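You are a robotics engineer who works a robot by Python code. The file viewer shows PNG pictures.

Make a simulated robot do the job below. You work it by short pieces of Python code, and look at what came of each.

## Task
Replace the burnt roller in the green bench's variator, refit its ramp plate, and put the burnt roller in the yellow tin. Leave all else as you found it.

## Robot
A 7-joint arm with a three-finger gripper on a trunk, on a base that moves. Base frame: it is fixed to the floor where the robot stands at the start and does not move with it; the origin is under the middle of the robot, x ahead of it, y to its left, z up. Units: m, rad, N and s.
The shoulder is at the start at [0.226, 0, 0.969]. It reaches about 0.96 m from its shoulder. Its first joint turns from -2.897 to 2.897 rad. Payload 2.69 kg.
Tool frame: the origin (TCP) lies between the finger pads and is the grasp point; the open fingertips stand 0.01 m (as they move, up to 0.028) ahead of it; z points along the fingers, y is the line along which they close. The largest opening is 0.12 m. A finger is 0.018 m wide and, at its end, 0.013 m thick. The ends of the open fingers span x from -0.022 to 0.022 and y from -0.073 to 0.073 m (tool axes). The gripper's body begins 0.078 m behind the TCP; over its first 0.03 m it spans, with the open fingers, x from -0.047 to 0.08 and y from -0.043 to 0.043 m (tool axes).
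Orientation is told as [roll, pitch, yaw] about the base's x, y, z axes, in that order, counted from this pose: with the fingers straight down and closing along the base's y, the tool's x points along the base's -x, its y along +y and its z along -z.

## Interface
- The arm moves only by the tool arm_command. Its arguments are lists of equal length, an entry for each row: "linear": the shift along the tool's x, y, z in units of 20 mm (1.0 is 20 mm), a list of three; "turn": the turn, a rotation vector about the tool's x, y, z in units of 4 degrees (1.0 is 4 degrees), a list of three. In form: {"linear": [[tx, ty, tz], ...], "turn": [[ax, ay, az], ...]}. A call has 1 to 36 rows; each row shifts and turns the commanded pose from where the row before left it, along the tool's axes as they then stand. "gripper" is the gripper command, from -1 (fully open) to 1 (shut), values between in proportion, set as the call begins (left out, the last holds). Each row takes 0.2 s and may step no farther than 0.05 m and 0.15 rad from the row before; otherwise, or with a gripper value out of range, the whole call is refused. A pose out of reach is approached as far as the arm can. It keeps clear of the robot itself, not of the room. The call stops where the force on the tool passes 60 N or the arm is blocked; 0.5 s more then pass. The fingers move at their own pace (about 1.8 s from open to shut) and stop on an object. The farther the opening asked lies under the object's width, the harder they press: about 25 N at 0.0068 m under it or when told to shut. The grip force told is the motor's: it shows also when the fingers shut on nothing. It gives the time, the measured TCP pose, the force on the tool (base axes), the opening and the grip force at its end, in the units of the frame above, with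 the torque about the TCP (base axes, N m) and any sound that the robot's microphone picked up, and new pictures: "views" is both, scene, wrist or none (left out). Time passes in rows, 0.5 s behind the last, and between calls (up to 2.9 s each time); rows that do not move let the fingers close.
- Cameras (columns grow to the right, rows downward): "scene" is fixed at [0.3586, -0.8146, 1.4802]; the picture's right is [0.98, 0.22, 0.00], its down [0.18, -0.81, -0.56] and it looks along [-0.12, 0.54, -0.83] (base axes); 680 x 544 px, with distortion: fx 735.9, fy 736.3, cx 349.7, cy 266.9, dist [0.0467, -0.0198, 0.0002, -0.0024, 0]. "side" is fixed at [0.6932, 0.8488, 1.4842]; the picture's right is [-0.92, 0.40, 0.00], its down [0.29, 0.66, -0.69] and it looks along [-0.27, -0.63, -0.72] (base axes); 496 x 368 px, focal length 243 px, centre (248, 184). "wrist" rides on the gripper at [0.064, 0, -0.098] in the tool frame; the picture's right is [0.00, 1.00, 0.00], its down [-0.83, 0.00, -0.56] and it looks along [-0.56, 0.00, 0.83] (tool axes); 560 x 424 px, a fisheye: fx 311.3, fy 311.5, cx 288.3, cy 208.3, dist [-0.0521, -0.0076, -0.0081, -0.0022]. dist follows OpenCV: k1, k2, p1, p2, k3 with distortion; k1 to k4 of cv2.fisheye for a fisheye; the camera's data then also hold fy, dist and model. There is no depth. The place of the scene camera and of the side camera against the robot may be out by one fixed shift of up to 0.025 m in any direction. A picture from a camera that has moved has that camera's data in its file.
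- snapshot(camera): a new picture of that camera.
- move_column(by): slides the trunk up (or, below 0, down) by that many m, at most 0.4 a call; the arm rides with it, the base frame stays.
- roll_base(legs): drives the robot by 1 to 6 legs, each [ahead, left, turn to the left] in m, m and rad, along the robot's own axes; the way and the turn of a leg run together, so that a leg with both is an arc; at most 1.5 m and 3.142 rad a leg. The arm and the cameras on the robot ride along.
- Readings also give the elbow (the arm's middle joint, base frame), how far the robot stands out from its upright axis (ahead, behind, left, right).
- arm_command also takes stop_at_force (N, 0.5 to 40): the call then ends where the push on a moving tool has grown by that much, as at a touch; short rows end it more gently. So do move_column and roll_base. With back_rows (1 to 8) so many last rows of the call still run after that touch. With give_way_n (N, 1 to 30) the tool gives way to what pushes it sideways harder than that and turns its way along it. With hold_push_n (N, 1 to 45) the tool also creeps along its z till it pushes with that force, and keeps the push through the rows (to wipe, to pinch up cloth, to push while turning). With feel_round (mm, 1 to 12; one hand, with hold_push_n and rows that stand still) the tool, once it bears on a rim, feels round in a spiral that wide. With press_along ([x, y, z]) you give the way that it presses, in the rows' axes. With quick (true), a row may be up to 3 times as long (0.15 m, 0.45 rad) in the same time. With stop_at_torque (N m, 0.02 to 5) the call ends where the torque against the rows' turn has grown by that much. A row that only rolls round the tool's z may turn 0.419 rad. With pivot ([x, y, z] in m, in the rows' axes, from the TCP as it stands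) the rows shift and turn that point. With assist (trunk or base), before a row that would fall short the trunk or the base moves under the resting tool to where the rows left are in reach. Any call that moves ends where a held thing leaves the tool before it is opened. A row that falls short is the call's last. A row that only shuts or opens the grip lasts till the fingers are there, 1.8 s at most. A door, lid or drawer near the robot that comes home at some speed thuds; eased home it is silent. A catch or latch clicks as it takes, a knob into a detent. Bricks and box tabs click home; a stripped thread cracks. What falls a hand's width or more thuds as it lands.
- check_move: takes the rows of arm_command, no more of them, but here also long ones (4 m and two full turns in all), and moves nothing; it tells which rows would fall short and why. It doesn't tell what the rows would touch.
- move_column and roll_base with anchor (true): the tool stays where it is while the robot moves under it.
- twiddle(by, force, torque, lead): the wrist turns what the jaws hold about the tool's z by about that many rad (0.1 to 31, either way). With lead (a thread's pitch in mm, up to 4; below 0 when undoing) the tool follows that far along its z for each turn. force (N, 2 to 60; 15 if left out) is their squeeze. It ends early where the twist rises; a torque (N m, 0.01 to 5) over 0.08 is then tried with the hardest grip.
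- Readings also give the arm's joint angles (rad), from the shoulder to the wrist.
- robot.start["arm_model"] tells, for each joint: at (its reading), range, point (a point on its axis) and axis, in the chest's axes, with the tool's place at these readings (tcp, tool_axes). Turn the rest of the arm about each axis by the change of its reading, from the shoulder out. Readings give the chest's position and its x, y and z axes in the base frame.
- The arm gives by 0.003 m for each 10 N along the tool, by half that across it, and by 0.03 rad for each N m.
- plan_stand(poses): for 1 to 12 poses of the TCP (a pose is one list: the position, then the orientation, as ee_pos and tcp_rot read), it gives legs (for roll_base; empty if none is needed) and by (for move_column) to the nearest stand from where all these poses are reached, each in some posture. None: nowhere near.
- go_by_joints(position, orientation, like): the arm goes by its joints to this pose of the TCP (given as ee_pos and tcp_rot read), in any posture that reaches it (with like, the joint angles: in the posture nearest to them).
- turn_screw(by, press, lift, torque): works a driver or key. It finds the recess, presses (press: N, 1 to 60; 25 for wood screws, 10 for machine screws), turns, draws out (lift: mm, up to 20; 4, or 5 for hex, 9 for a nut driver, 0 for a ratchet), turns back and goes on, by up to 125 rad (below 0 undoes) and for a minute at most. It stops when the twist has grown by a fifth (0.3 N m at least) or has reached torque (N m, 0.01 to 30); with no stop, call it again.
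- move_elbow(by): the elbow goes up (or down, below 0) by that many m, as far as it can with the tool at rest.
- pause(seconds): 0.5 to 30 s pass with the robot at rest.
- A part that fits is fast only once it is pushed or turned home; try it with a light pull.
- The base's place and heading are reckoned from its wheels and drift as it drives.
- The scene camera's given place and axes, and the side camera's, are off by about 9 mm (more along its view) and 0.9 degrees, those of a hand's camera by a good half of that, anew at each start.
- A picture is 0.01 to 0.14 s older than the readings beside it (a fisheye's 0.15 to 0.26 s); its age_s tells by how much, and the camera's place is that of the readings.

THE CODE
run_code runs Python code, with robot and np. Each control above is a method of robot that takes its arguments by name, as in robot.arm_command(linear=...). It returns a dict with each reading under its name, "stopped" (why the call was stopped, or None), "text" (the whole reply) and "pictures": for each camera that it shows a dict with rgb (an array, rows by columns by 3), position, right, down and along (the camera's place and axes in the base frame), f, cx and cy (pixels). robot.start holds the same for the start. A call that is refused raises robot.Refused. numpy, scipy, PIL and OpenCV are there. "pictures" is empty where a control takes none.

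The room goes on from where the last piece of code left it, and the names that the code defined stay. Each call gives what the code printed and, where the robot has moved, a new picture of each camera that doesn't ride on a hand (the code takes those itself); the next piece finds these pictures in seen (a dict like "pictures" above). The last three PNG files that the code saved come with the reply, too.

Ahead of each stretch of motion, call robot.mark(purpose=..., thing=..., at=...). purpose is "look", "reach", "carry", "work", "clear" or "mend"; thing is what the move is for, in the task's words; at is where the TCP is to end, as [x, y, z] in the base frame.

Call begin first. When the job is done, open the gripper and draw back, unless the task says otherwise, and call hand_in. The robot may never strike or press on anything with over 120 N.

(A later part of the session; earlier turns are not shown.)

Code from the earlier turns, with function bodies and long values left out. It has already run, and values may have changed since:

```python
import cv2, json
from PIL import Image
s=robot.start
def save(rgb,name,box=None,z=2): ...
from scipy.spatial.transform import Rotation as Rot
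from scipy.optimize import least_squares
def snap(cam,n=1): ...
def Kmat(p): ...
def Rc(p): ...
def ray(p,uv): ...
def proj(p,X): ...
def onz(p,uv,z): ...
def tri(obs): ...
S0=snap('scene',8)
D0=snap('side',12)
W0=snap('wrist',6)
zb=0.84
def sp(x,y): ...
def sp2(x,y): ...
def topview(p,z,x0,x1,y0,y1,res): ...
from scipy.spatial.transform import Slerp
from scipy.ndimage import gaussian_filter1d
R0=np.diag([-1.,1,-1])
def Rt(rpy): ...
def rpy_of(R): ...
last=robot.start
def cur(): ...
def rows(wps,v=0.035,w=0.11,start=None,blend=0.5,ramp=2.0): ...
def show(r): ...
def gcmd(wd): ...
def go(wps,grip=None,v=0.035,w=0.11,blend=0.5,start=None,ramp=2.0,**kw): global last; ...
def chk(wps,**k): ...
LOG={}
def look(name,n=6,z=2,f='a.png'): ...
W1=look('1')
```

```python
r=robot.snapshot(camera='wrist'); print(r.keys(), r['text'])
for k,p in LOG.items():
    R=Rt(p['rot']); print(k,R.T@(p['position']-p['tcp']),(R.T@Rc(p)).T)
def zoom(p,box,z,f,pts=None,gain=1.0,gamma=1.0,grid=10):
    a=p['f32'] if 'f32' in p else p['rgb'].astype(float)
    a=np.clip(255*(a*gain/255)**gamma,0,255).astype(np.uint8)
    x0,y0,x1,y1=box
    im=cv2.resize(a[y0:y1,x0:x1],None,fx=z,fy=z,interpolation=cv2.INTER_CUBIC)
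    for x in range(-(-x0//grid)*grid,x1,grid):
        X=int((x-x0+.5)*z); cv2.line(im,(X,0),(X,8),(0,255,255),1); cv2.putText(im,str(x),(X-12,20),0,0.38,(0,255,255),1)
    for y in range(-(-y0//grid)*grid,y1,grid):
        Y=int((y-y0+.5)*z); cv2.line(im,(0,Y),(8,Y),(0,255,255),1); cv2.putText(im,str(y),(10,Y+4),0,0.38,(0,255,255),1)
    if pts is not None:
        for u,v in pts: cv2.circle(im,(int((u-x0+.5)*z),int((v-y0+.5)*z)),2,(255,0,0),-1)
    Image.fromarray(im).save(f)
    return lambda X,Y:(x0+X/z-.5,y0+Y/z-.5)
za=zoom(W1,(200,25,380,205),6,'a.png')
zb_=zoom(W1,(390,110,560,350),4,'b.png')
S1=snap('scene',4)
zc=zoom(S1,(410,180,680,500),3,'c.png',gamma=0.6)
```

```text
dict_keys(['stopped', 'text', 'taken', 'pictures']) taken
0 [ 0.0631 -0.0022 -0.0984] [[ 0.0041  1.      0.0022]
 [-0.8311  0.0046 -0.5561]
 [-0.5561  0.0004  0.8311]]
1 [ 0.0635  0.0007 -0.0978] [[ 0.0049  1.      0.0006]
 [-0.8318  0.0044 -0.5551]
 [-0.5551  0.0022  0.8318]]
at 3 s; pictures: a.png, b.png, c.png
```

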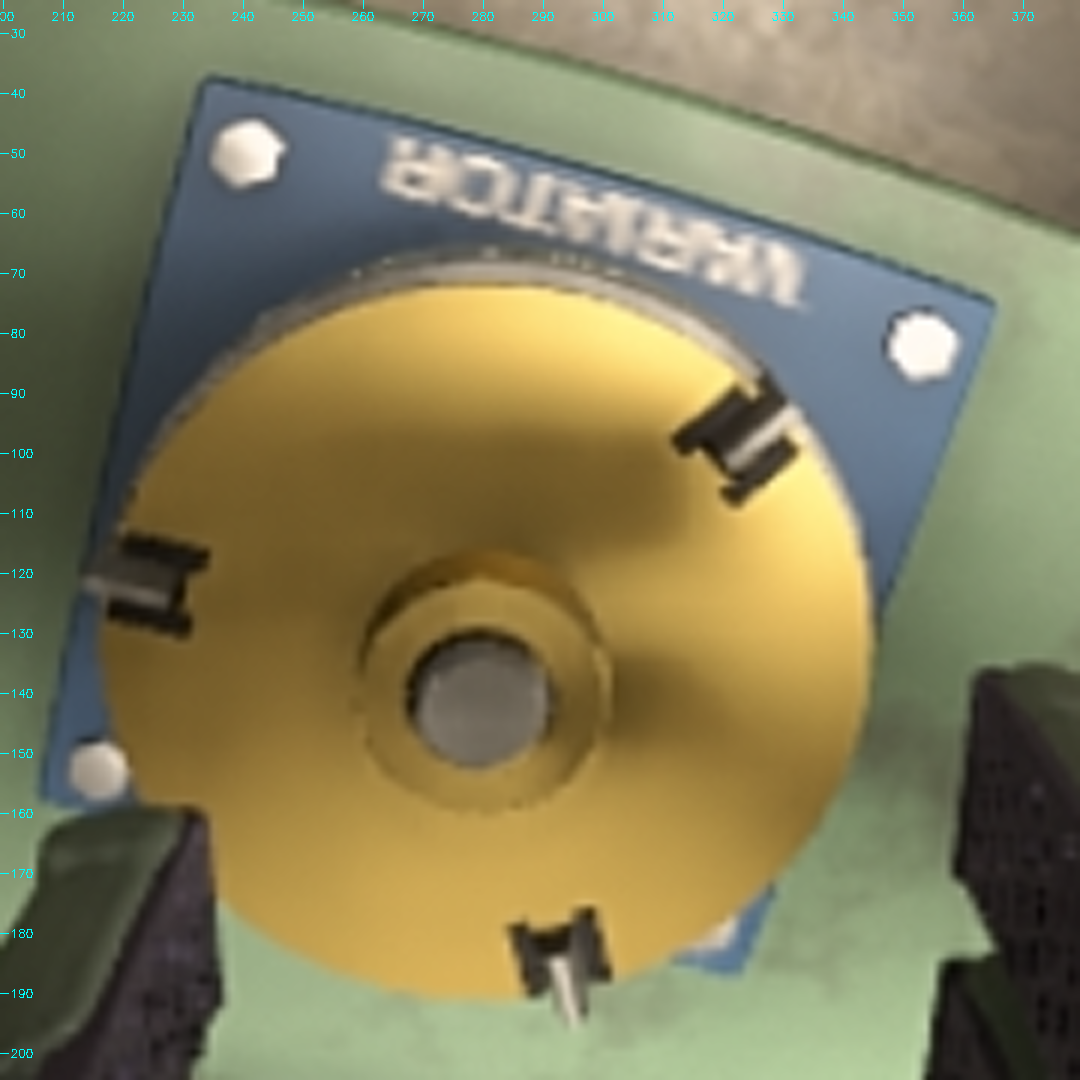

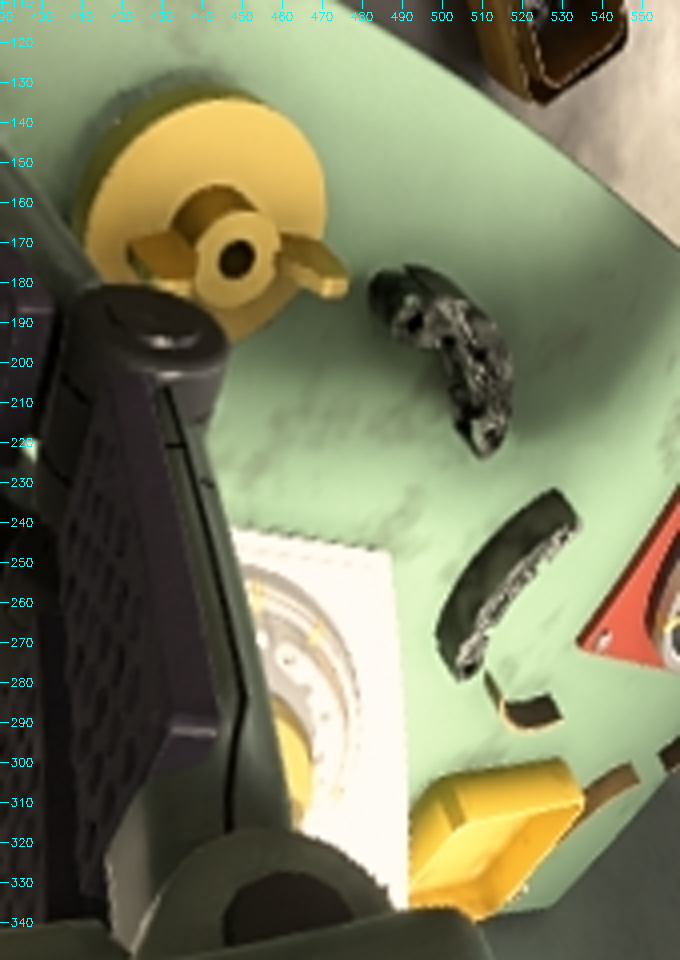

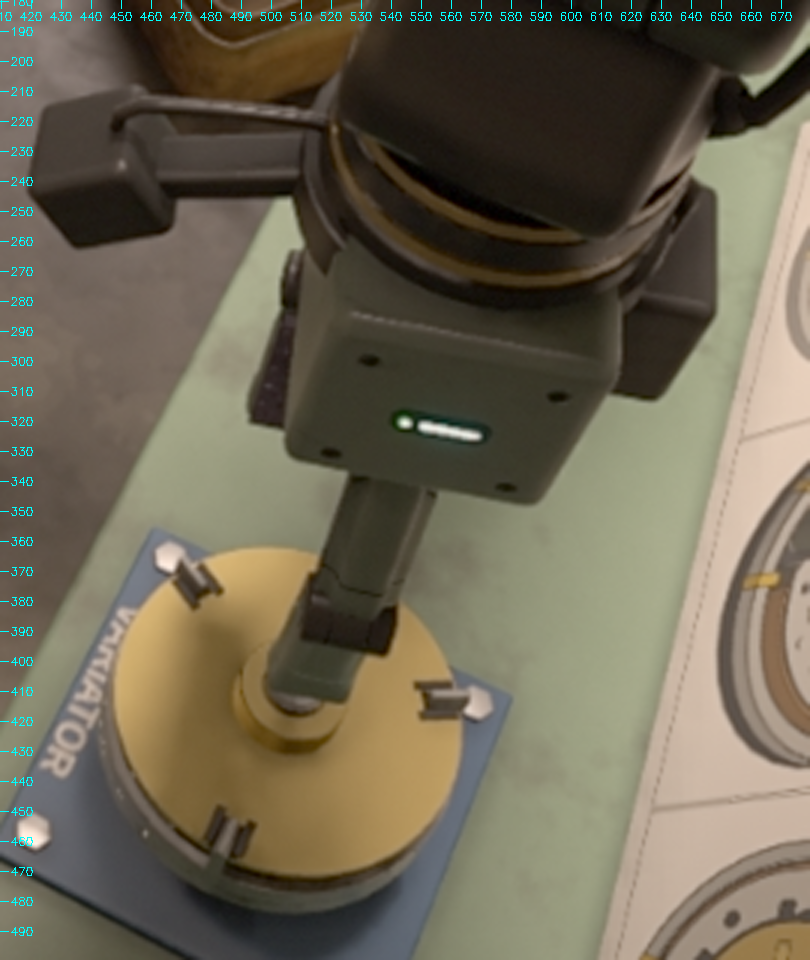

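```python
am=s['arm_model']
def FK(q,chest=(0.1269,0,0.969),all_=False):
    T=np.eye(4);pts=[]
    for i in range(7):
        a=np.array(am['axis'][i]);a=a/np.linalg.norm(a);p=np.array(am['point'][i])
        pts.append(T[:3,:3]@p+T[:3,3]+chest)
        M=np.eye(4);M[:3,:3]=Rot.from_rotvec(a*(q[i]-am['at'][i])).as_matrix();M[:3,3]=p-M[:3,:3]@p;T=T@M
    P=T[:3,:3]@np.array(am['tcp'])+T[:3,3]+chest;R=T[:3,:3]@np.array(am['tool_axes']).T
    return (P,R,pts) if all_ else (P,rpy_of(R))
print(FK(s['joint angles'],s['chest position']),FK(last['joint angles'],last['chest position']))
print(last['text'])
def multi(items,f,z=7,**k):
    ims=[]
    for p,box,*pts in items:
        zoom(p,box,z,'/tmp/t.bmp',pts=pts[0] if pts else None,**k); ims.append(np.array(Image.open('/tmp/t.bmp')))
    H=max(i.shape[0] for i in ims); Image.fromarray(np.hstack([np.pad(i,((0,H-i.shape[0]),(0,0),(0,0))) for i in ims])).save(f)
multi([(W0,(105,165,185,285)),(W0,(405,145,505,305))],'a.png',z=6,gamma=0.55)
multi([(W1,(180,145,260,265)),(W1,(340,125,420,285))],'b.png',z=6,gamma=0.55)
```

```text
(array([ 0.0692, -0.3378,  1.0303]), array([-0.0007, -0.0007,  0.0007])) (array([ 0.4157, -0.5313,  0.9865]), array([0.003 , 0.0032, 0.0003]))
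time: 2.9
ee_pos: [0.4145, -0.5324, 0.9867]
tcp_rot: [0.004, 0.002, 0.0]
wrist_force: [-0.8, -0.2, -1.2]
torque: [0.01, 0.01, 0.01]
gripper_width: 0.0598
finger_force: 0.1
joint angles: [0.541, 1.906, 1.311, 1.285, 1.302, 1.904, 1.225]
elbow: [0.496, -0.2029, 1.0982]
joints allow a turn about the tool's z of: [1.745, -4.189]
trunk travel left (down, up): [-0.546, 0.067]
robot x, y, heading: [-0.0023, -0.0009, -0.005]
stands out: [0.565, 0.306, 0.306, 0.581]
chest position: [0.1269, -0.0002, 0.969]
chest axes: [[1.0, 0.0, 0.0], [0.0, 1.0, 0.0001], [0.0, -0.0001, 1.0]]
at 3 s; pictures: a.png, b.png
```

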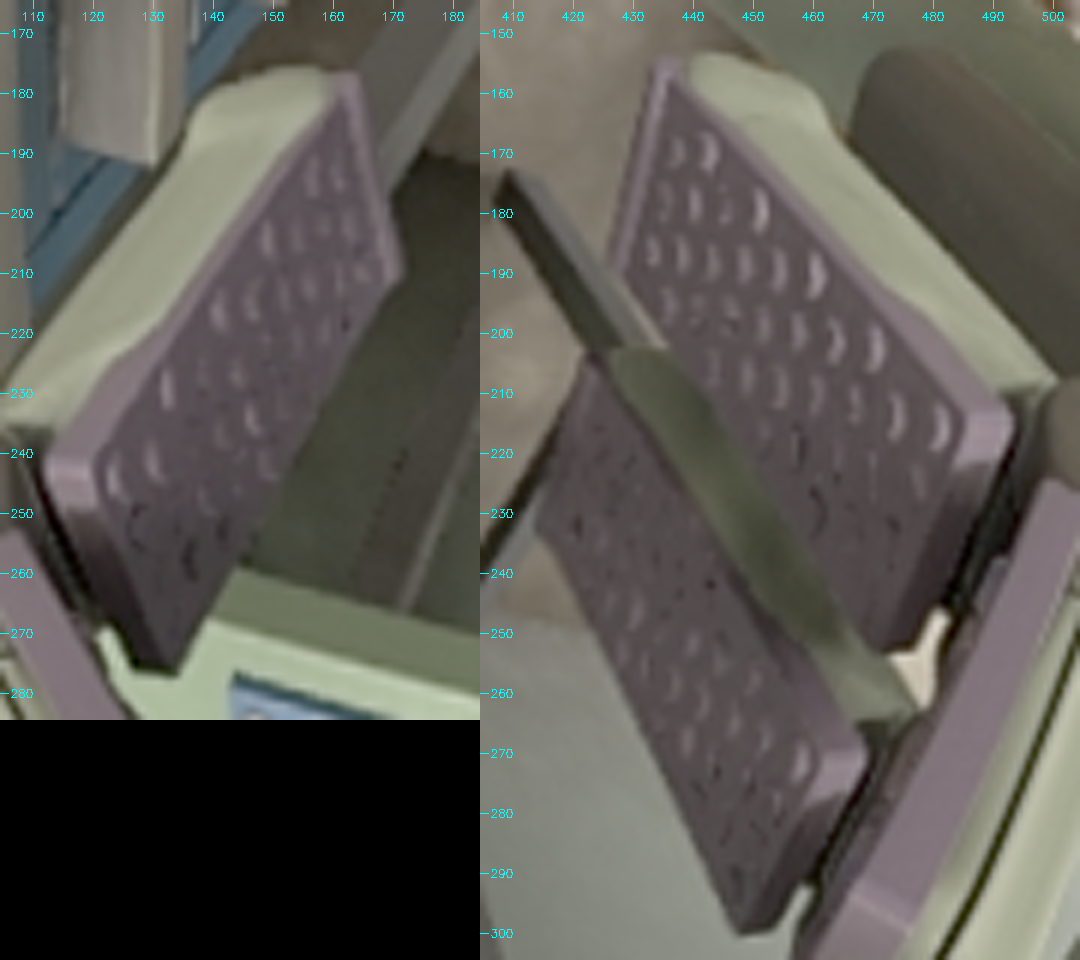

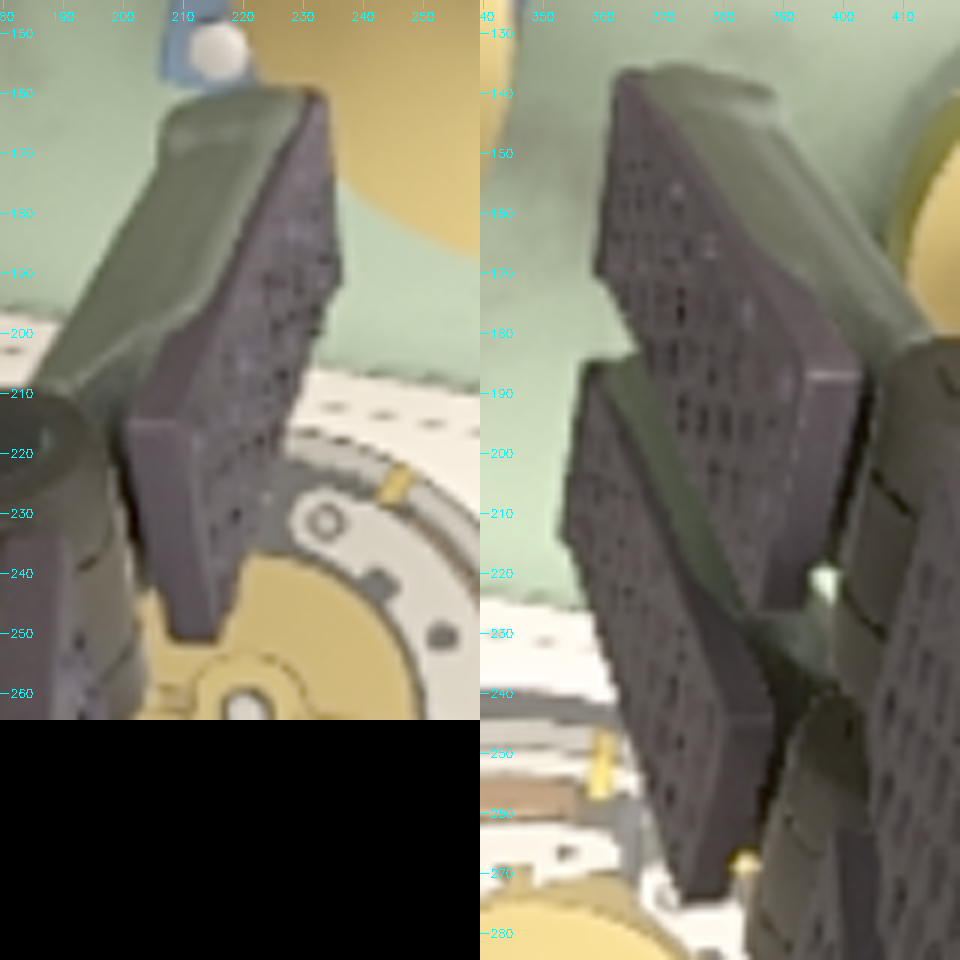

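```python
Cn=np.array([0.064,0,-0.098]); Rn=Rot.from_matrix(np.array([[0.0045,1,0.0014],[-0.8315,0.0045,-0.5556],[-0.5556,0.0013,0.8315]]).T).as_matrix()
def toolcam(c):
    R=Rn@Rot.from_rotvec(c[3:6]).as_matrix(); p={k:W0[k] for k in('f','fy','cx','cy','dist','model')}
    p.update(position=Cn+c[:3],right=R[:,0],down=R[:,1],along=R[:,2]); return p
FO={0.12:[(164.0,176.5),(171.7,209.8),(119.8,242),(134,277.3),(433.7,154),(425.7,189.2),(485.8,214.5),(471.2,253.7),(422.3,202.8),(413.3,232.5),(461.5,271.5),(447.5,300.5)],
0.06:[(234,159.2),(236.8,191.2),(212,214.8),(216,251.7),(361.8,136.2),(358.2,169.5),(393.3,187.3),(384.8,226.5),(356.7,184.8),(352.3,213.7),(379.2,243.7),(373.2,275.3)]}
def padpts(w,zt,L,hw,hb,off=0.013):
    o=[]
    for xc,sg in((0,-1),(off,1),(-off,1)):
        o+=[(xc+hw,sg*w/2,zt),(xc-hw,sg*w/2,zt),(xc+hb,sg*w/2,zt-L),(xc-hb,sg*w/2,zt-L)]
    return np.array(o)
def fres(x):
    p=toolcam(x); r=[]
    for w_,zt in((0.12,x[10]),(0.06,x[6])): r.append((proj(p,padpts(w_,zt,x[7],x[8],x[9],x[11]))-FO[w_]).ravel()/0.6)
    return np.r_[np.concatenate(r),x[:3]/0.004,x[3:6]/0.007,(x[10]-0.01)/0.0005]
o=least_squares(fres,np.r_[np.zeros(6),0.024,0.04,0.009,0.009,0.01,0.013],x_scale=0.001); print(o.x*1000,np.sqrt(np.mean(o.fun**2)));print(np.sqrt(np.diag(np.linalg.inv(o.jac.T@o.jac)))*1000)
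CAL=o.x.copy()
def fixcam(p,P,R,c=None):
    t=toolcam(CAL if c is None else c); q=dict(p); q.update(position=P+R@t['position'],right=R@t['right'],down=R@t['down'],along=R@t['along']); return q
def bestpose(r,p=None):
    P1,o1=FK(r['joint angles'],r['chest position']); Ps=[P1,np.array(r['ee_pos'])]; os_=[Rt(o1),Rt(r['tcp_rot'])]
    if p is not None:
        R=Rc(p)@Rn.T; Ps.append(p['position']-R@Cn); os_.append(R)
    print('fk/ee/cam',*Ps,*[rpy_of(a) for a in os_])
    return np.mean(Ps,0),Rot.from_matrix(np.array(os_)).mean().as_matrix()
W0['P'],W0['R']=bestpose(s,W0); W1['P'],W1['R']=bestpose(last,W1)
w0=fixcam(W0,W0['P'],W0['R']); w1=fixcam(W1,W1['P'],W1['R'])
print(tri([(w1,za(248,153)),(w0,(147.1,286.1))]))
print(tri([(w1,za(923,346)),(w0,(204.1,301.7))]))
print(tri([(w1,zb_(236,258)),(w0,(266.1,341.3))]))
```

```text
[ 3.0735 -4.7619 -9.1473 20.5991  4.6009 -6.249  26.8841 47.1435  8.779
  8.1657 10.1429 12.5069] 1.409440898685491
[0.2954 0.3678 0.6088 2.9544 2.663  1.0475 0.5257 0.239  0.0936 0.0796
 0.4962 0.0769]
fk/ee/cam [ 0.0692 -0.3378  1.0303] [ 0.0686 -0.3375  1.0292] [ 0.0696 -0.3398  1.0296] [-0.0007 -0.0007  0.0007] [0.001 0.    0.001] [ 0.0002 -0.0007  0.0006]
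fk/ee/cam [ 0.4157 -0.5313  0.9865] [ 0.4145 -0.5324  0.9867] [ 0.4149 -0.5316  0.9864] [0.003  0.0032 0.0003] [0.004 0.002 0.   ] [0.0048 0.0026 0.0004]
(array([ 0.3622, -0.5755,  0.8174]), [array([2. , 0.9]), array([-1.1, -0.4])])
(array([ 0.3897, -0.4768,  0.817 ]), [array([0.4, 0.3]), array([-0.2, -0.2])])
(array([ 0.4652, -0.3751,  0.8414]), [array([-0.8, -0.8]), array([0.4, 0.5])])
at 3 s; pictures: none, as the robot has not moved
```

```python
print(o.fun[:48].reshape(-1,2).T*0.6)
multi([(S0,(70,0,160,140)),(S1,(480,320,570,440))],'a.png',z=6,gamma=0.5)
multi([(W0,(135,268,225,358)),(W0,(235,305,350,355))],'b.png',z=7,gamma=0.8)
zs=zoom(S0,(400,345,590,535),6,'c.png',gamma=0.7)
```

```text
[[-0.4244 -1.5074 -0.0322 -0.4945  0.1464  0.3955  0.0497 -0.7695  0.3614
   1.1945  0.8182  0.2429 -0.2358 -0.6143  1.1969  2.7755  0.7149  0.3765
  -1.4752 -1.2843  0.1357  0.3939 -0.0331 -1.8205]
 [-0.8699 -1.1195  0.3385  0.1595  0.2789 -0.3875  0.0777 -0.4411 -0.3316
  -0.4073 -0.2511  0.0975 -0.153   0.0598  1.0317  0.2411  0.3002  0.8805
  -1.0513 -0.1227 -0.9157 -0.2879  1.4885  0.8039]]
at 3 s; pictures: a.png, b.png, c.png
```

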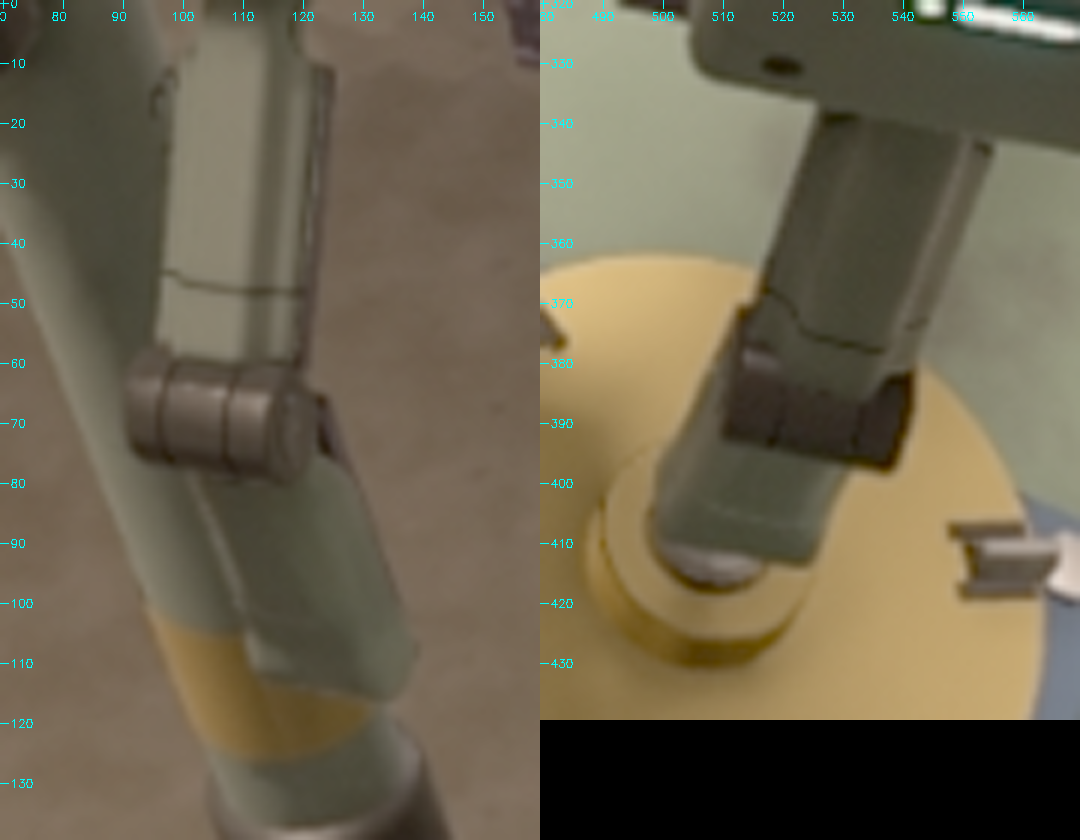

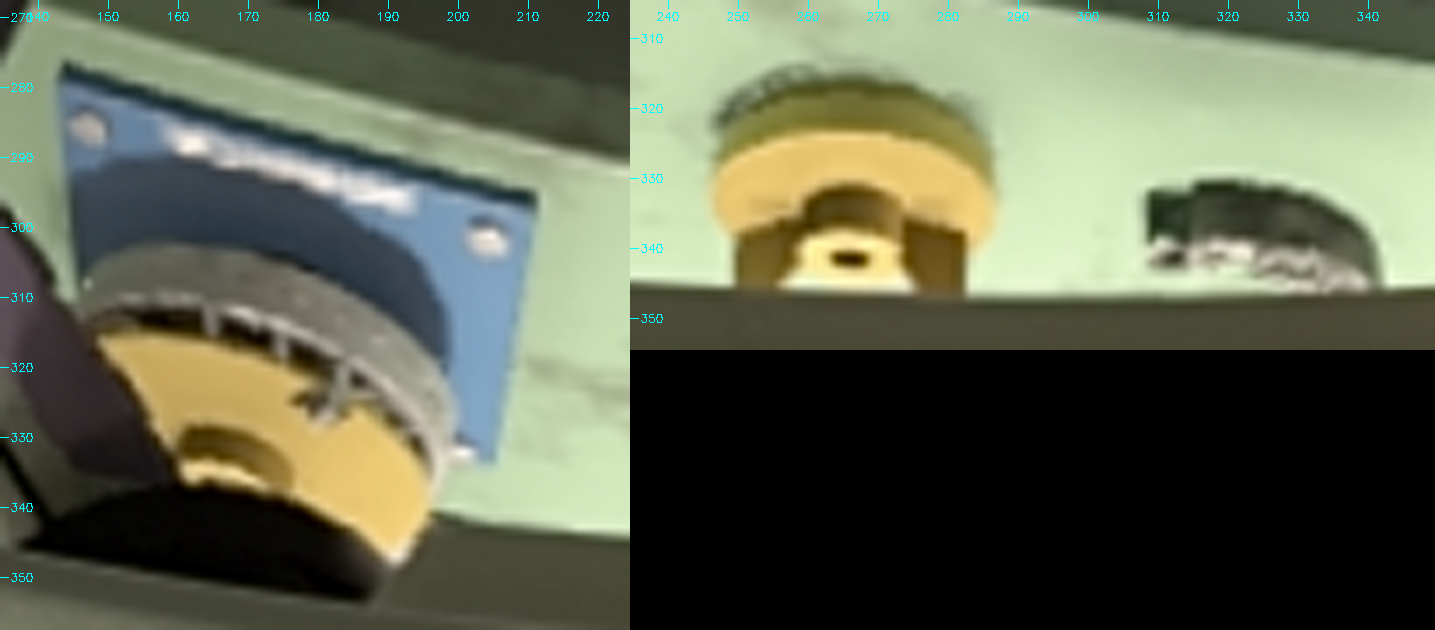

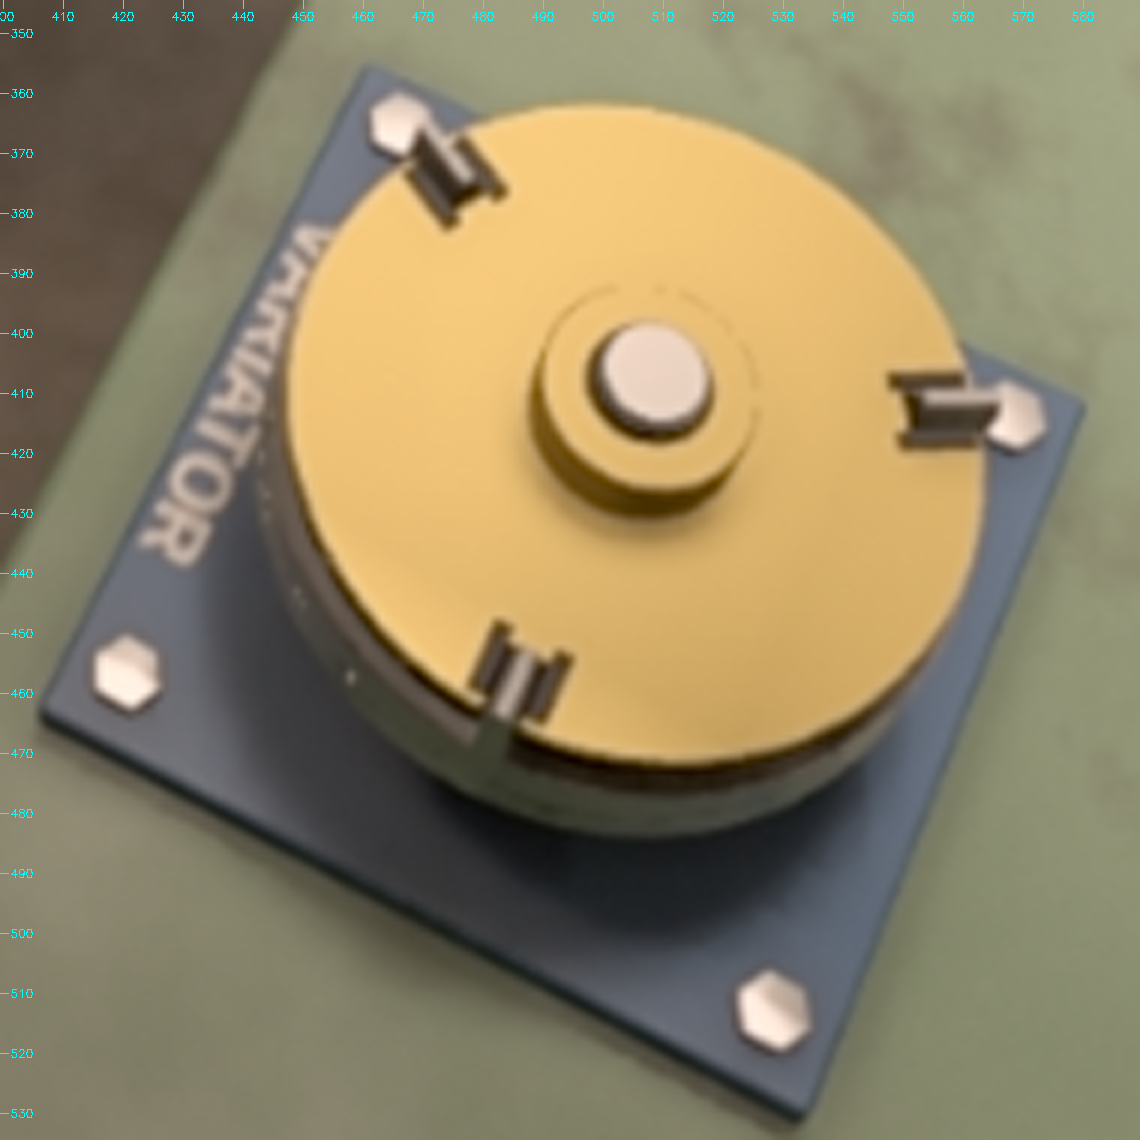

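```python
class BA:
    def __init__(b): b.v={};b.pr={};b.f=[]
    def add(b,n,x,sig=None,mean=None):
        b.v[n]=np.atleast_1d(np.array(x,float))
        if sig is not None: b.pr[n]=(b.v[n].copy() if mean is None else np.array(mean,float),np.array(sig,float))
    def un(b,x):
        V={};i=0
        for n,a in b.v.items(): V[n]=x[i:i+len(a)];i+=len(a)
        V['_c']={};return V
    def res(b,x):
        V=b.un(x); return np.concatenate([np.ravel(f(V)) for _,f in b.f]+[(V[n]-m)/sg for n,(m,sg) in b.pr.items()])
    def solve(b,names=None,verbose=True):
        o=least_squares(b.res,np.concatenate(list(b.v.values())),x_scale=0.001,loss='soft_l1',f_scale=1.5,max_nfev=40)
        V=b.un(o.x); sd=b.un(np.sqrt(np.abs(np.diag(np.linalg.pinv(o.jac.T@o.jac)))))
        for n in b.v:
            b.v[n]=V[n].copy()
            if names is None or n in names: print(n,(V[n]*1000).round(1),'+-',(sd[n]*1000).round(1))
        if verbose: print({n:round(float(np.sqrt(np.mean(np.ravel(f(V))**2))),1) for n,f in b.f})
        b.V=V
def cam(V,n):
    if n in V['_c']: return V['_c'][n]
    if n in('S','D'):
        p0=S0 if n=='S' else D0; c=V['sc' if n=='S' else 'dc']; R=Rc(p0)@Rot.from_rotvec(c[3:]).as_matrix(); p=dict(p0); p.update(position=p0['position']+c[:3],right=R[:,0],down=R[:,1],along=R[:,2])
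    else:
        q=LOG[n]; c=V['p'+n]; p=fixcam(q,q['P']+c[:3],Rot.from_rotvec(c[3:]).as_matrix()@q['R'],V['wc'])
    V['_c'][n]=p; return p
B=BA()
B.add('wc',np.zeros(6),[.003,.003,.005,.007,.007,.007]); B.add('sc',np.zeros(6),[.015,.015,.018,.012,.012,.012])
def addview(n): B.add('p'+n,np.zeros(6),[.0007]*3+[.0012]*3)
addview('0');addview('1')
B.add('vc',[0.428,-0.54]);B.add('vyaw',[-0.27]);B.add('bolt',[0.052,0.817]);B.add('base',[0.062,0.814])
B.add('shaft',[0.008,0.89],[.01,.1]);B.add('hubr',[0.015]);B.add('hubt',[0.885]);B.add('hubb',[0.873]);B.add('plr',[0.05]);B.add('plt',[0.872])
B.add('guide',[0.235,0.042,0.053,0.88])
def sq(V,k,i):
    h,z=V[k];a=V['vyaw'][0];sx,sy=[(-1,-1),(-1,1),(1,1),(1,-1)][i]
    return np.r_[V['vc']+h*np.array([sx*np.cos(a)-sy*np.sin(a),sx*np.sin(a)+sy*np.cos(a)]),z]
def gd(V,i,o_):
    a,r0,r1,z=V['guide'];a=a+i*2*np.pi/3;return np.r_[V['vc']+(r1 if o_ else r0)*np.array([np.cos(a),np.sin(a)]),z]
def obs(name,c,fn,uv,sig=0.5): B.f.append((name+'@'+c,lambda V:(proj(cam(V,c),fn(V))-np.array(uv).reshape(-1,2))/sig))
def osq(c,k,d): obs(k,c,lambda V:[sq(V,k,i) for i in d],list(d.values()))
def ogd(c,d,sig=0.7): obs('gd',c,lambda V:[gd(V,*i) for i in d],list(d.values()),sig)
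def ocirc(c,rk,zk,uv,sig=0.6,ck='vc'):
    def f(V):
        p=cam(V,c);X=onz(p,uv,V[zk][0]);C=V[ck][:2];d=X[:,:2]-C;X[:,:2]=C+d/np.linalg.norm(d,axis=1)[:,None]*V[rk][0]
        t=np.c_[-d[:,1],d[:,0],0*d[:,0]]*0.01;a=proj(p,X);tt=proj(p,X+t)-a;tt/=np.linalg.norm(tt,axis=1)[:,None];e=a-np.array(uv)
        return (e[:,0]*tt[:,1]-e[:,1]*tt[:,0])/sig
    B.f.append((zk+'@'+c,f))
def opt(n,d,sig=0.6,prior=None):
    if n not in B.v:
        V=B.un(np.concatenate(list(B.v.values()))); B.add(n,tri([(cam(V,c),uv) for c,uv in d.items()])[0])
    for c,uv in d.items(): obs(n,c,lambda V:V[n],uv,sig)
L=lambda z,l:[z(*a) for a in l]
osq('S','bolt',dict(enumerate(L(zs,[(127,673),(401,124),(1013,415),(773,1010)]))));osq('S','base',dict(enumerate(L(zs,[(42,706),(370,62),(1086,404),(803,1112)]))))
shaft=lambda V:np.r_[V['vc'],V['shaft'][1]]
obs('shaft','S',shaft,zs(657,372),0.3);obs('shaft','1',shaft,za(483,706),0.3)
ocirc('S','hubr','hubt',L(zs,[(541,390),(560,445),(610,480),(660,490),(720,470),(760,410),(757,370),(715,310),(660,288),(610,291),(570,318)]))
ocirc('S','hubr','hubb',L(zs,[(531,420),(550,470),(600,508),(650,517),(700,505)]))
ocirc('S','plr','plt',L(zs,[(600,104),(720,125),(850,200),(940,305),(986,480),(940,645),(850,722),(680,761),(400,640),(320,530),(287,400),(330,245)]),0.8)
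ogd('S',{(1,0):zs(467,172),(0,0):zs(923,397),(2,0):zs(528,650),(1,1):zs(432,123),(0,1):zs(1000,397),(2,1):zs(506,714)})
osq('1','bolt',{0:za(248,153),1:za(923,346),3:za(99,770)});osq('1','base',dict(enumerate(L(za,[(206,79),(996,305),(738,976),(40,803)]))))
ocirc('1','hubr','hubt',L(za,[(362,690),(400,613),(490,580),(585,635),(612,700),(570,785),(480,815),(385,770)]))
ocirc('1','hubr','hubb',L(za,[(400,583),(490,548),(570,580)]))
ocirc('1','plr','plt',L(za,[(500,286),(300,326),(170,440),(101,650),(215,895),(340,975),(480,1000),(680,945),(800,830),(873,640),(840,490),(680,335)]),0.8)
ogd('1',{(1,0):za(731,462),(0,0):za(562,960),(2,0):za(169,589),(1,1):za(793,412),(0,1):za(575,1022),(2,1):za(88,578)})
osq('0','bolt',{0:(147.4,286),1:(204.2,302),2:(200.6,332.4)});osq('0','base',{0:(143.1,278.9),1:(211.4,297.1),2:(205.4,333.6)})
ocirc('0','hubr','hubb',[(165.2,328.2)]);ocirc('0','hubr','hubt',[(165.2,333.1)]);ocirc('0','plr','plt',[(158.8,315.4),(190.2,328.2)])
opt('nut',{'S':(558.6,279.5),'0':(265.9,341.4),'1':zb_(236,258)},0.4)
opt('shoe',{'S':(583.75,227.5),'0':(311.4,341.4),'1':zb_(412,322)},0.8)
opt('f1',{'S':(308.5,371),'0':(344,60.5)},1.2);opt('f2',{'S':(340,258),'0':(419.5,69.5)},1.2);opt('f3',{'S':(236,244),'0':(419.5,9)},1.2)
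B.f.append(('feet',lambda V:(np.array([V[k][2] for k in('f1','f2','f3')])-0.012)/0.01))
B.add('pad',[0.045,0.009,0.009,0.013],[.01,.0005,.0005,.0005])
B.add('z120',[0.01],[.0005]);B.add('z60',[0.025],[.002]);B.add('dw120',[0,0],[.001,.002]);B.add('dw60',[0,0],[.001,.002])
def opad(w_,k,uv,idx=None):
    def f(V):
        P=padpts(w_,V['z'+k][0],*V['pad']);P[:,1]+=np.sign(P[:,1])*np.tile(np.repeat(V['dw'+k],2),3)
        if idx is not None:P=P[idx]
        return (proj(toolcam(V['wc']),P)-uv)/0.8
    B.f.append(('pad'+k,f))
opad(0.12,'120',FO[0.12]);opad(0.06,'60',FO[0.06])
def tp(V,n,x):
    q=LOG[n];c=V['p'+n];return q['P']+c[:3]+Rot.from_rotvec(c[3:]).as_matrix()@q['R']@np.array(x)
obs('tip0','S',lambda V:tp(V,'0',(0,-0.071,0.009)),(122.8,114.2),2);obs('tip1','S',lambda V:tp(V,'1',(0,-0.041,V['z60'][0]-.001)),(512.5,412),2)
B.solve()
```

```text
wc [ 6.8 -3.9 -9.8  1.4 -1.9 -4. ] +- [0.8 0.3 1.3 2.4 2.3 1.4]
sc [-12.5  13.4 -16.8  -9.4   2.5  -1.6] +- [2.  2.3 2.3 2.7 2.6 2.8]
p0 [-0.  -0.8  0.2 -0.5 -0.6 -0.5] +- [0.7 0.9 0.7 1.2 1.2 1.2]
p1 [ 0.   0.7 -0.1  1.2  0.5 -0.1] +- [0.7 0.8 0.6 1.4 1.2 1.2]
vc [ 424.3 -540.8] +- [1.2 0.9]
vyaw [-279.4] +- [2.7]
bolt [ 50.3 827.7] +- [0.3 1.9]
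base [ 59.7 823.3] +- [0.3 1.9]
shaft [  8.  891.4] +- [10.   1.8]
hubr [15.] +- [0.1]
hubt [887.5] +- [1.8]
hubb [876.3] +- [1.9]
plr [48.5] +- [0.3]
plt [875.4] +- [1.8]
guide [241.3  40.1  49.9 881. ] +- [4.5 0.3 0.3 1.8]
nut [ 463.6 -379.9  853. ] +- [1.3 1.1 1.9]
shoe [ 487.8 -299.1  837.9] +- [1.6 1.7 2.3]
f1 [ 113.8 -150.7    7.6] +- [3.4 4.6 9. ]
f2 [113.9 149.2   9.5] +- [3.8 6.6 9.2]
f3 [-138.2  133.    10.8] +- [4.7 6.6 9.4]
pad [46.5  9.   8.6 12.9] +- [0.5 0.2 0.2 0.2]
z120 [9.9] +- [0.5]
z60 [26.9] +- [0.6]
dw120 [0.5 1.9] +- [0.6 0.7]
dw60 [0.2 1.5] +- [0.3 0.4]
{'bolt@S': 0.5, 'base@S': 0.7, 'shaft@S': 1.0, 'shaft@1': 1.3, 'hubt@S': 1.0, 'hubb@S': 0.3, 'plt@S': 0.7, 'gd@S': 0.7, 'bolt@1': 0.3, 'base@1': 0.7, 'hubt@1': 1.0, 'hubb@1': 0.6, 'plt@1': 1.0, 'gd@1': 0.7, 'bolt@0': 0.5, 'base@0': 0.6, 'hubb@0': 0.6, 'hubt@0': 0.5, 'plt@0': 0.4, 'nut@S': 0.1, 'nut@0': 0.0, 'nut@1': 0.1, 'shoe@S': 0.4, 'shoe@0': 0.3, 'shoe@1': 0.3, 'f1@S': 0.2, 'f1@0': 0.4, 'f2@S': 0.2, 'f2@0': 0.3, 'f3@S': 0.1, 'f3@0': 0.2, 'feet': 0.3, 'pad120': 0.5, 'pad60': 0.8, 'tip0@S': 0.8, 'tip1@S': 2.3}
at 3 s; pictures: none, as the robot has not moved
```

```python
EST=(W1['P'],W1['R'])
def cur(): return EST
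def upd(p=None,quiet=False):
    global EST
    if p is None: p=robot.snapshot(camera='wrist')['pictures']['wrist']
    EST=bestpose(last,p); print('EST',EST[0],rpy_of(EST[1]))
def look(name,n=6,z=2,f='a.png'):
    p=snap('wrist',n); upd(p); p['P'],p['R']=EST; p['gw']=last['gripper_width']; LOG[name]=p; p['S']=snap('scene',2)
    if f: save(p['rgb'],f,None,z)
    return p
robot.mark(purpose='reach',thing='ramp plate',at=[0.4243,-0.5408,0.906])
go([([0.4243,-0.541,0.935],[0,0,0])],grip=0.048,v=0.02)
W2=look('2')
z2=zoom(W2,(190,30,410,250),5,'b.png',gamma=0.8,pts=None)
multi([(W2,(190,145,270,265)),(W2,(325,120,405,280))],'c.png',z=6,gamma=0.55)
```

```text
5 rows
{'stopped': None, 'time': 4.3, 'ee_pos': [0.4239, -0.5403, 0.935], 'tcp_rot': [-0.004, 0.001, -0.001], 'wrist_force': [0.6, 0.2, -0.5], 'torque': [-0.01, 0.01, 0.0], 'gripper_width': 0.0474, 'finger_force': 0.1, 'joint angles': [0.52, 1.836, 1.36, 1.34, 1.354, 1.826, 1.225], 'elbow': [0.5104, -0.2029, 1.072], 'chest position': [0.1269, -0.0001, 0.969]}
fk/ee/cam [ 0.4245 -0.5398  0.9348] [ 0.4239 -0.5403  0.935 ] [ 0.4252 -0.5409  0.9349] [-0.0043  0.0004 -0.    ] [-0.004  0.001 -0.001] [-0.0029 -0.0004 -0.0001]
EST [ 0.4245 -0.5403  0.9349] [-0.0037  0.0003 -0.0004]
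at 4 s; pictures: scene, side, a.png, b.png, c.png
```

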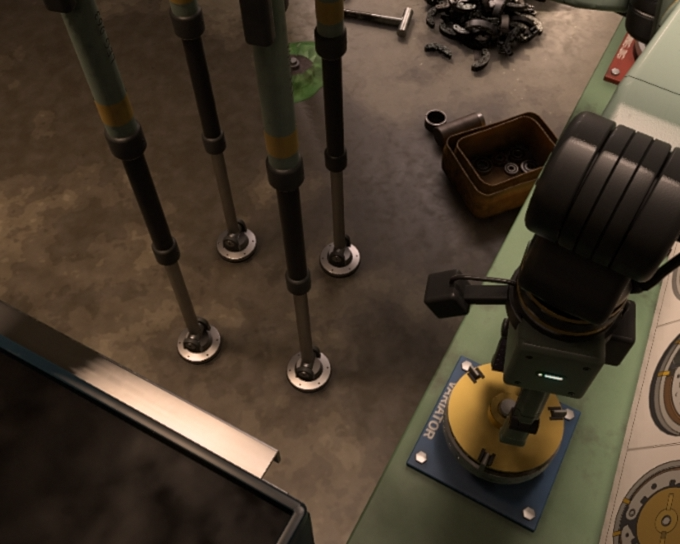

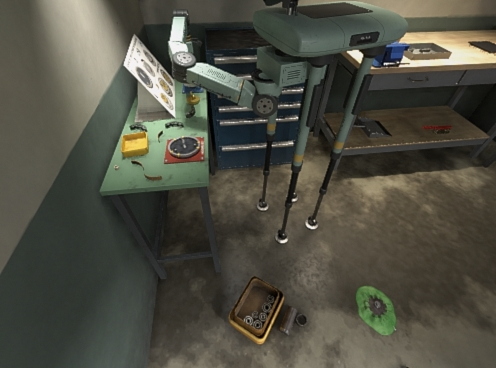

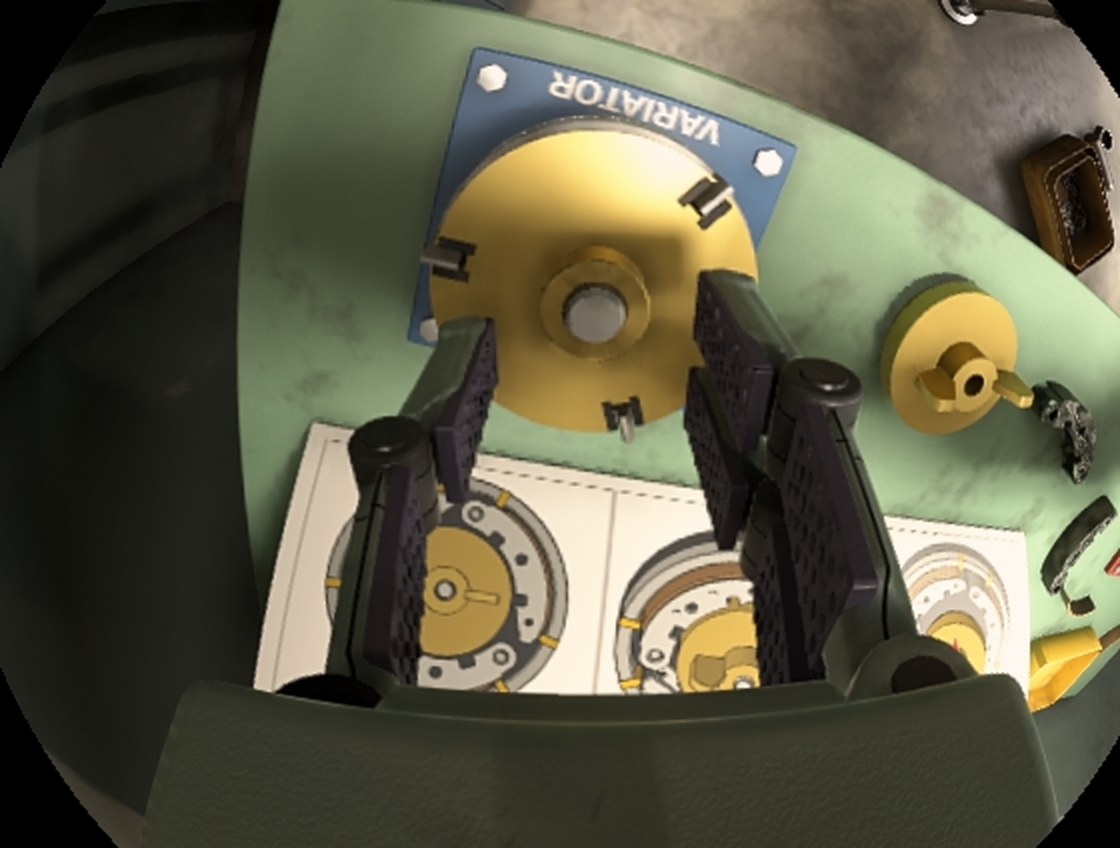

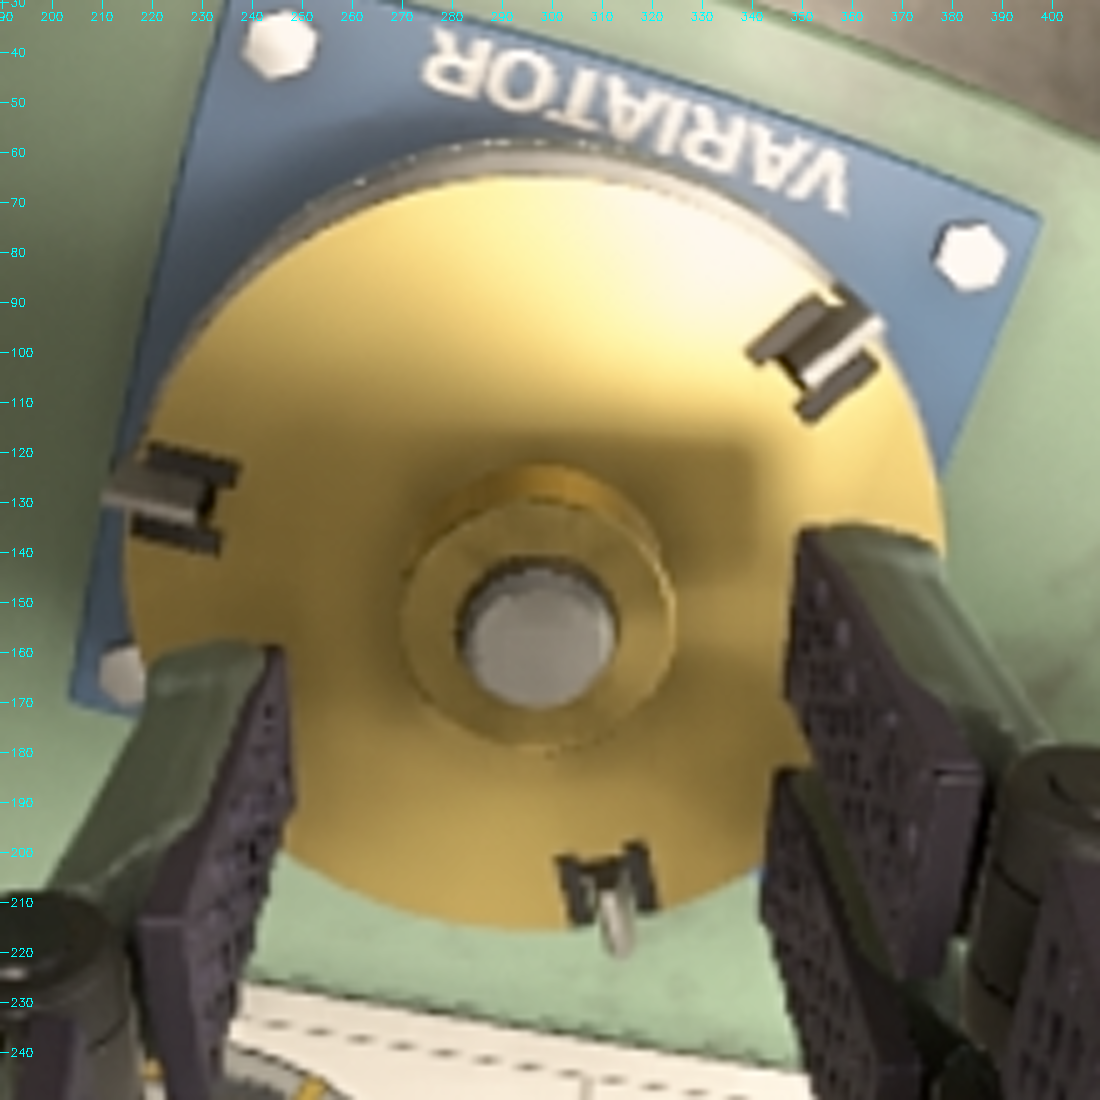

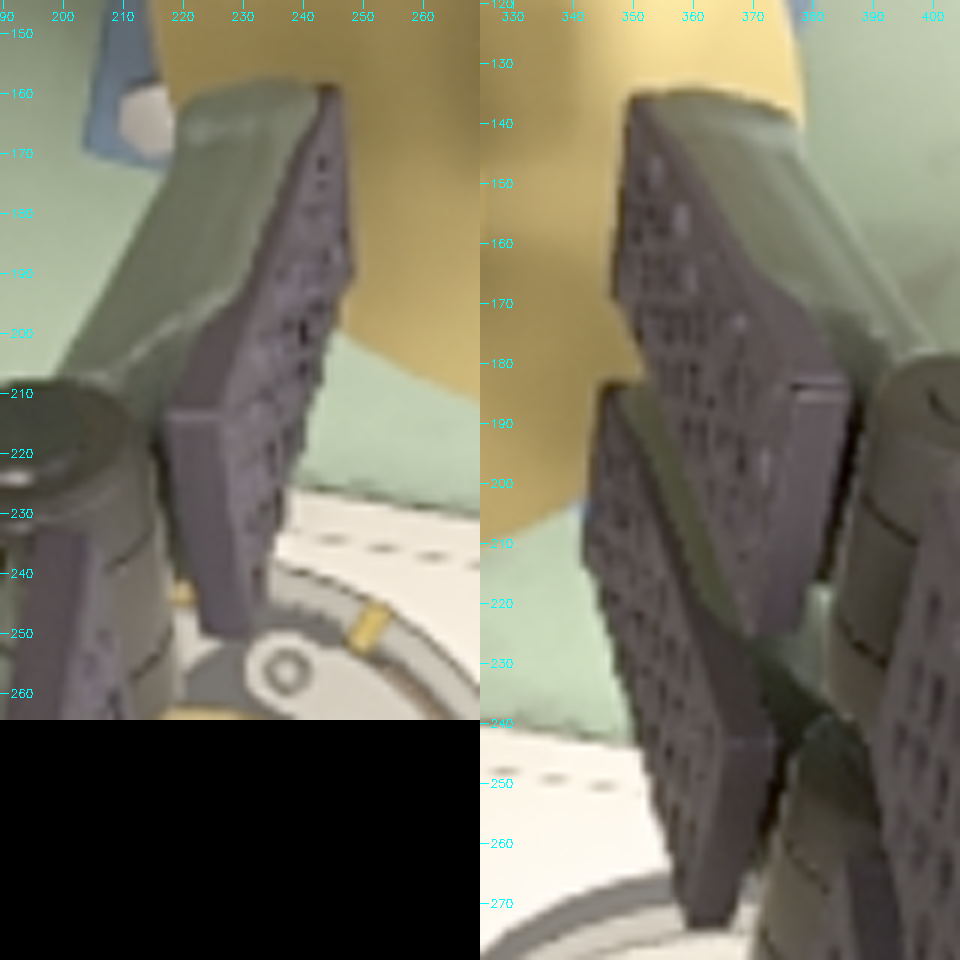

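```python
addview('2')
osq('2','bolt',{0:z2(281,45),1:z2(971,257),3:z2(130,675)});osq('2','base',{1:z2(1042,216),3:z2(68,702)})
obs('shaft','2',shaft,z2(540,640),0.3)
ocirc('2','hubr','hubt',L(z2,[(400,620),(440,535),(540,500),(630,530),(677,615),(640,710),(540,752),(440,712)]))
ocirc('2','hubr','hubb',L(z2,[(450,500),(545,462),(630,500)]))
ocirc('2','plr','plt',L(z2,[(540,177),(350,208),(200,335),(123,570),(340,885),(520,931),(720,892),(940,500),(905,380),(760,240)]),0.8)
ogd('2',{(1,0):z2(810,380),(0,0):z2(612,890),(2,0):z2(200,503),(1,1):z2(879,321),(0,1):z2(624,955),(2,1):z2(105,491)})
opt('nut',{'2':(487,191.5)},0.6)
B.add('z48',[0.0275],[.001]);B.add('dw48',[0,0],[.001,.002])
zl=lambda X,Y:(190+X/6-.5,145+Y/6-.5); zr=lambda X,Y:(325+(X-480)/6-.5,120+Y/6-.5)
opad(0.0474,'48',L(zl,[(343,85),(356,277),(221,416),(253,640)])+L(zr,[(627,95),(610,298),(790,397),(750,635),(601,383),(581,560),(725,742),(688,930)]))
B.solve(['wc','sc','vc','bolt','base','shaft','hubr','hubt','hubb','plr','plt','guide','z48','z60','p2','p1'])
```

```text
wc [ 6.5 -3.9 -9.5  2.1 -2.  -4. ] +- [0.7 0.3 1.2 2.2 1.8 1.3]
sc [-13.2  15.3 -18.1 -10.    2.   -2. ] +- [1.9 2.1 2.3 2.6 2.5 2.5]
p1 [-1.   1.4 -0.2  1.4  0.7  0.1] +- [0.7 0.6 0.5 1.5 1.3 1.1]
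vc [ 423.  -540.1] +- [1.2 0.6]
bolt [ 50.1 828.1] +- [0.2 1.8]
base [ 59.5 823.8] +- [0.3 1.8]
shaft [  8.  891.5] +- [10.   1.6]
hubr [14.9] +- [0.1]
hubt [888.2] +- [1.6]
hubb [876.7] +- [1.7]
plr [48.3] +- [0.3]
plt [875.9] +- [1.6]
guide [240.6  39.8  49.8 881.1] +- [3.5 0.3 0.3 1.6]
z60 [26.9] +- [0.5]
p2 [ 1.  -0.2 -0.1  0.2 -0.2 -0.3] +- [0.8 0.6 0.5 1.1 1.2 1.1]
z48 [27.5] +- [0.5]
{'bolt@S': 0.5, 'base@S': 0.7, 'shaft@S': 1.4, 'shaft@1': 0.9, 'hubt@S': 1.1, 'hubb@S': 0.4, 'plt@S': 0.7, 'gd@S': 0.8, 'bolt@1': 0.3, 'base@1': 0.7, 'hubt@1': 1.0, 'hubb@1': 0.5, 'plt@1': 1.0, 'gd@1': 0.7, 'bolt@0': 0.5, 'base@0': 0.6, 'hubb@0': 0.6, 'hubt@0': 0.8, 'plt@0': 0.5, 'nut@S': 0.2, 'nut@0': 0.0, 'nut@1': 0.2, 'shoe@S': 0.4, 'shoe@0': 0.3, 'shoe@1': 0.3, 'f1@S': 0.2, 'f1@0': 0.4, 'f2@S': 0.1, 'f2@0': 0.2, 'f3@S': 0.1, 'f3@0': 0.2, 'feet': 0.3, 'pad120': 0.5, 'pad60': 0.8, 'tip0@S': 0.8, 'tip1@S': 2.1, 'bolt@2': 0.3, 'base@2': 0.7, 'shaft@2': 0.2, 'hubt@2': 0.4, 'hubb@2': 0.8, 'plt@2': 0.8, 'gd@2': 1.1, 'nut@2': 0.5, 'pad48': 0.5}
at 4 s; pictures: none, as the robot has not moved
```

```python
go([([0.4228,-0.540,0.9065],[0,0,0])],v=0.01,stop_at_force=5)
W3=look('3',f=None)
def circ(c,r,z,n=36): a=np.linspace(0,2*np.pi,n,endpoint=False);return np.c_[c[0]+r*np.cos(a),c[1]+r*np.sin(a),np.full(n,z)]
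def wcam(p): return fixcam(p,p['P'],p['R'],B.v['wc'])
def model():
    V=B.v;return np.r_[circ(V['vc'],V['hubr'][0],V['hubt'][0],16),circ(V['vc'],V['plr'][0],V['plt'][0]),[shaft(V)],[sq(V,'bolt',i) for i in range(4)],[gd(V,i,j) for i in range(3) for j in(0,1)]]
z3=zoom(W3,(180,20,420,260),4.5,'b.png',gamma=0.8,pts=proj(wcam(W3),model()))
```

```text
5 rows
{'stopped': None, 'time': 5.8, 'ee_pos': [0.4221, -0.5411, 0.9085], 'tcp_rot': [-0.006, 0.0, 0.0], 'wrist_force': [0.5, 0.0, 2.3], 'torque': [0.0, 0.03, -0.03], 'gripper_width': 0.0474, 'finger_force': 0.3, 'joint angles': [0.506, 1.801, 1.384, 1.384, 1.377, 1.787, 1.208], 'elbow': [0.514, -0.1991, 1.0577], 'chest position': [0.1268, 0.0, 0.9691]}
fk/ee/cam [ 0.4236 -0.5401  0.9081] [ 0.4221 -0.5411  0.9085] [ 0.4224 -0.5415  0.9073] [-0.0062 -0.0007  0.0004] [-0.006  0.     0.   ] [-0.0062  0.0002 -0.0008]
EST [ 0.4227 -0.5409  0.908 ] [-0.0061 -0.0001 -0.0001]
at 6 s; pictures: scene, side, b.png
```

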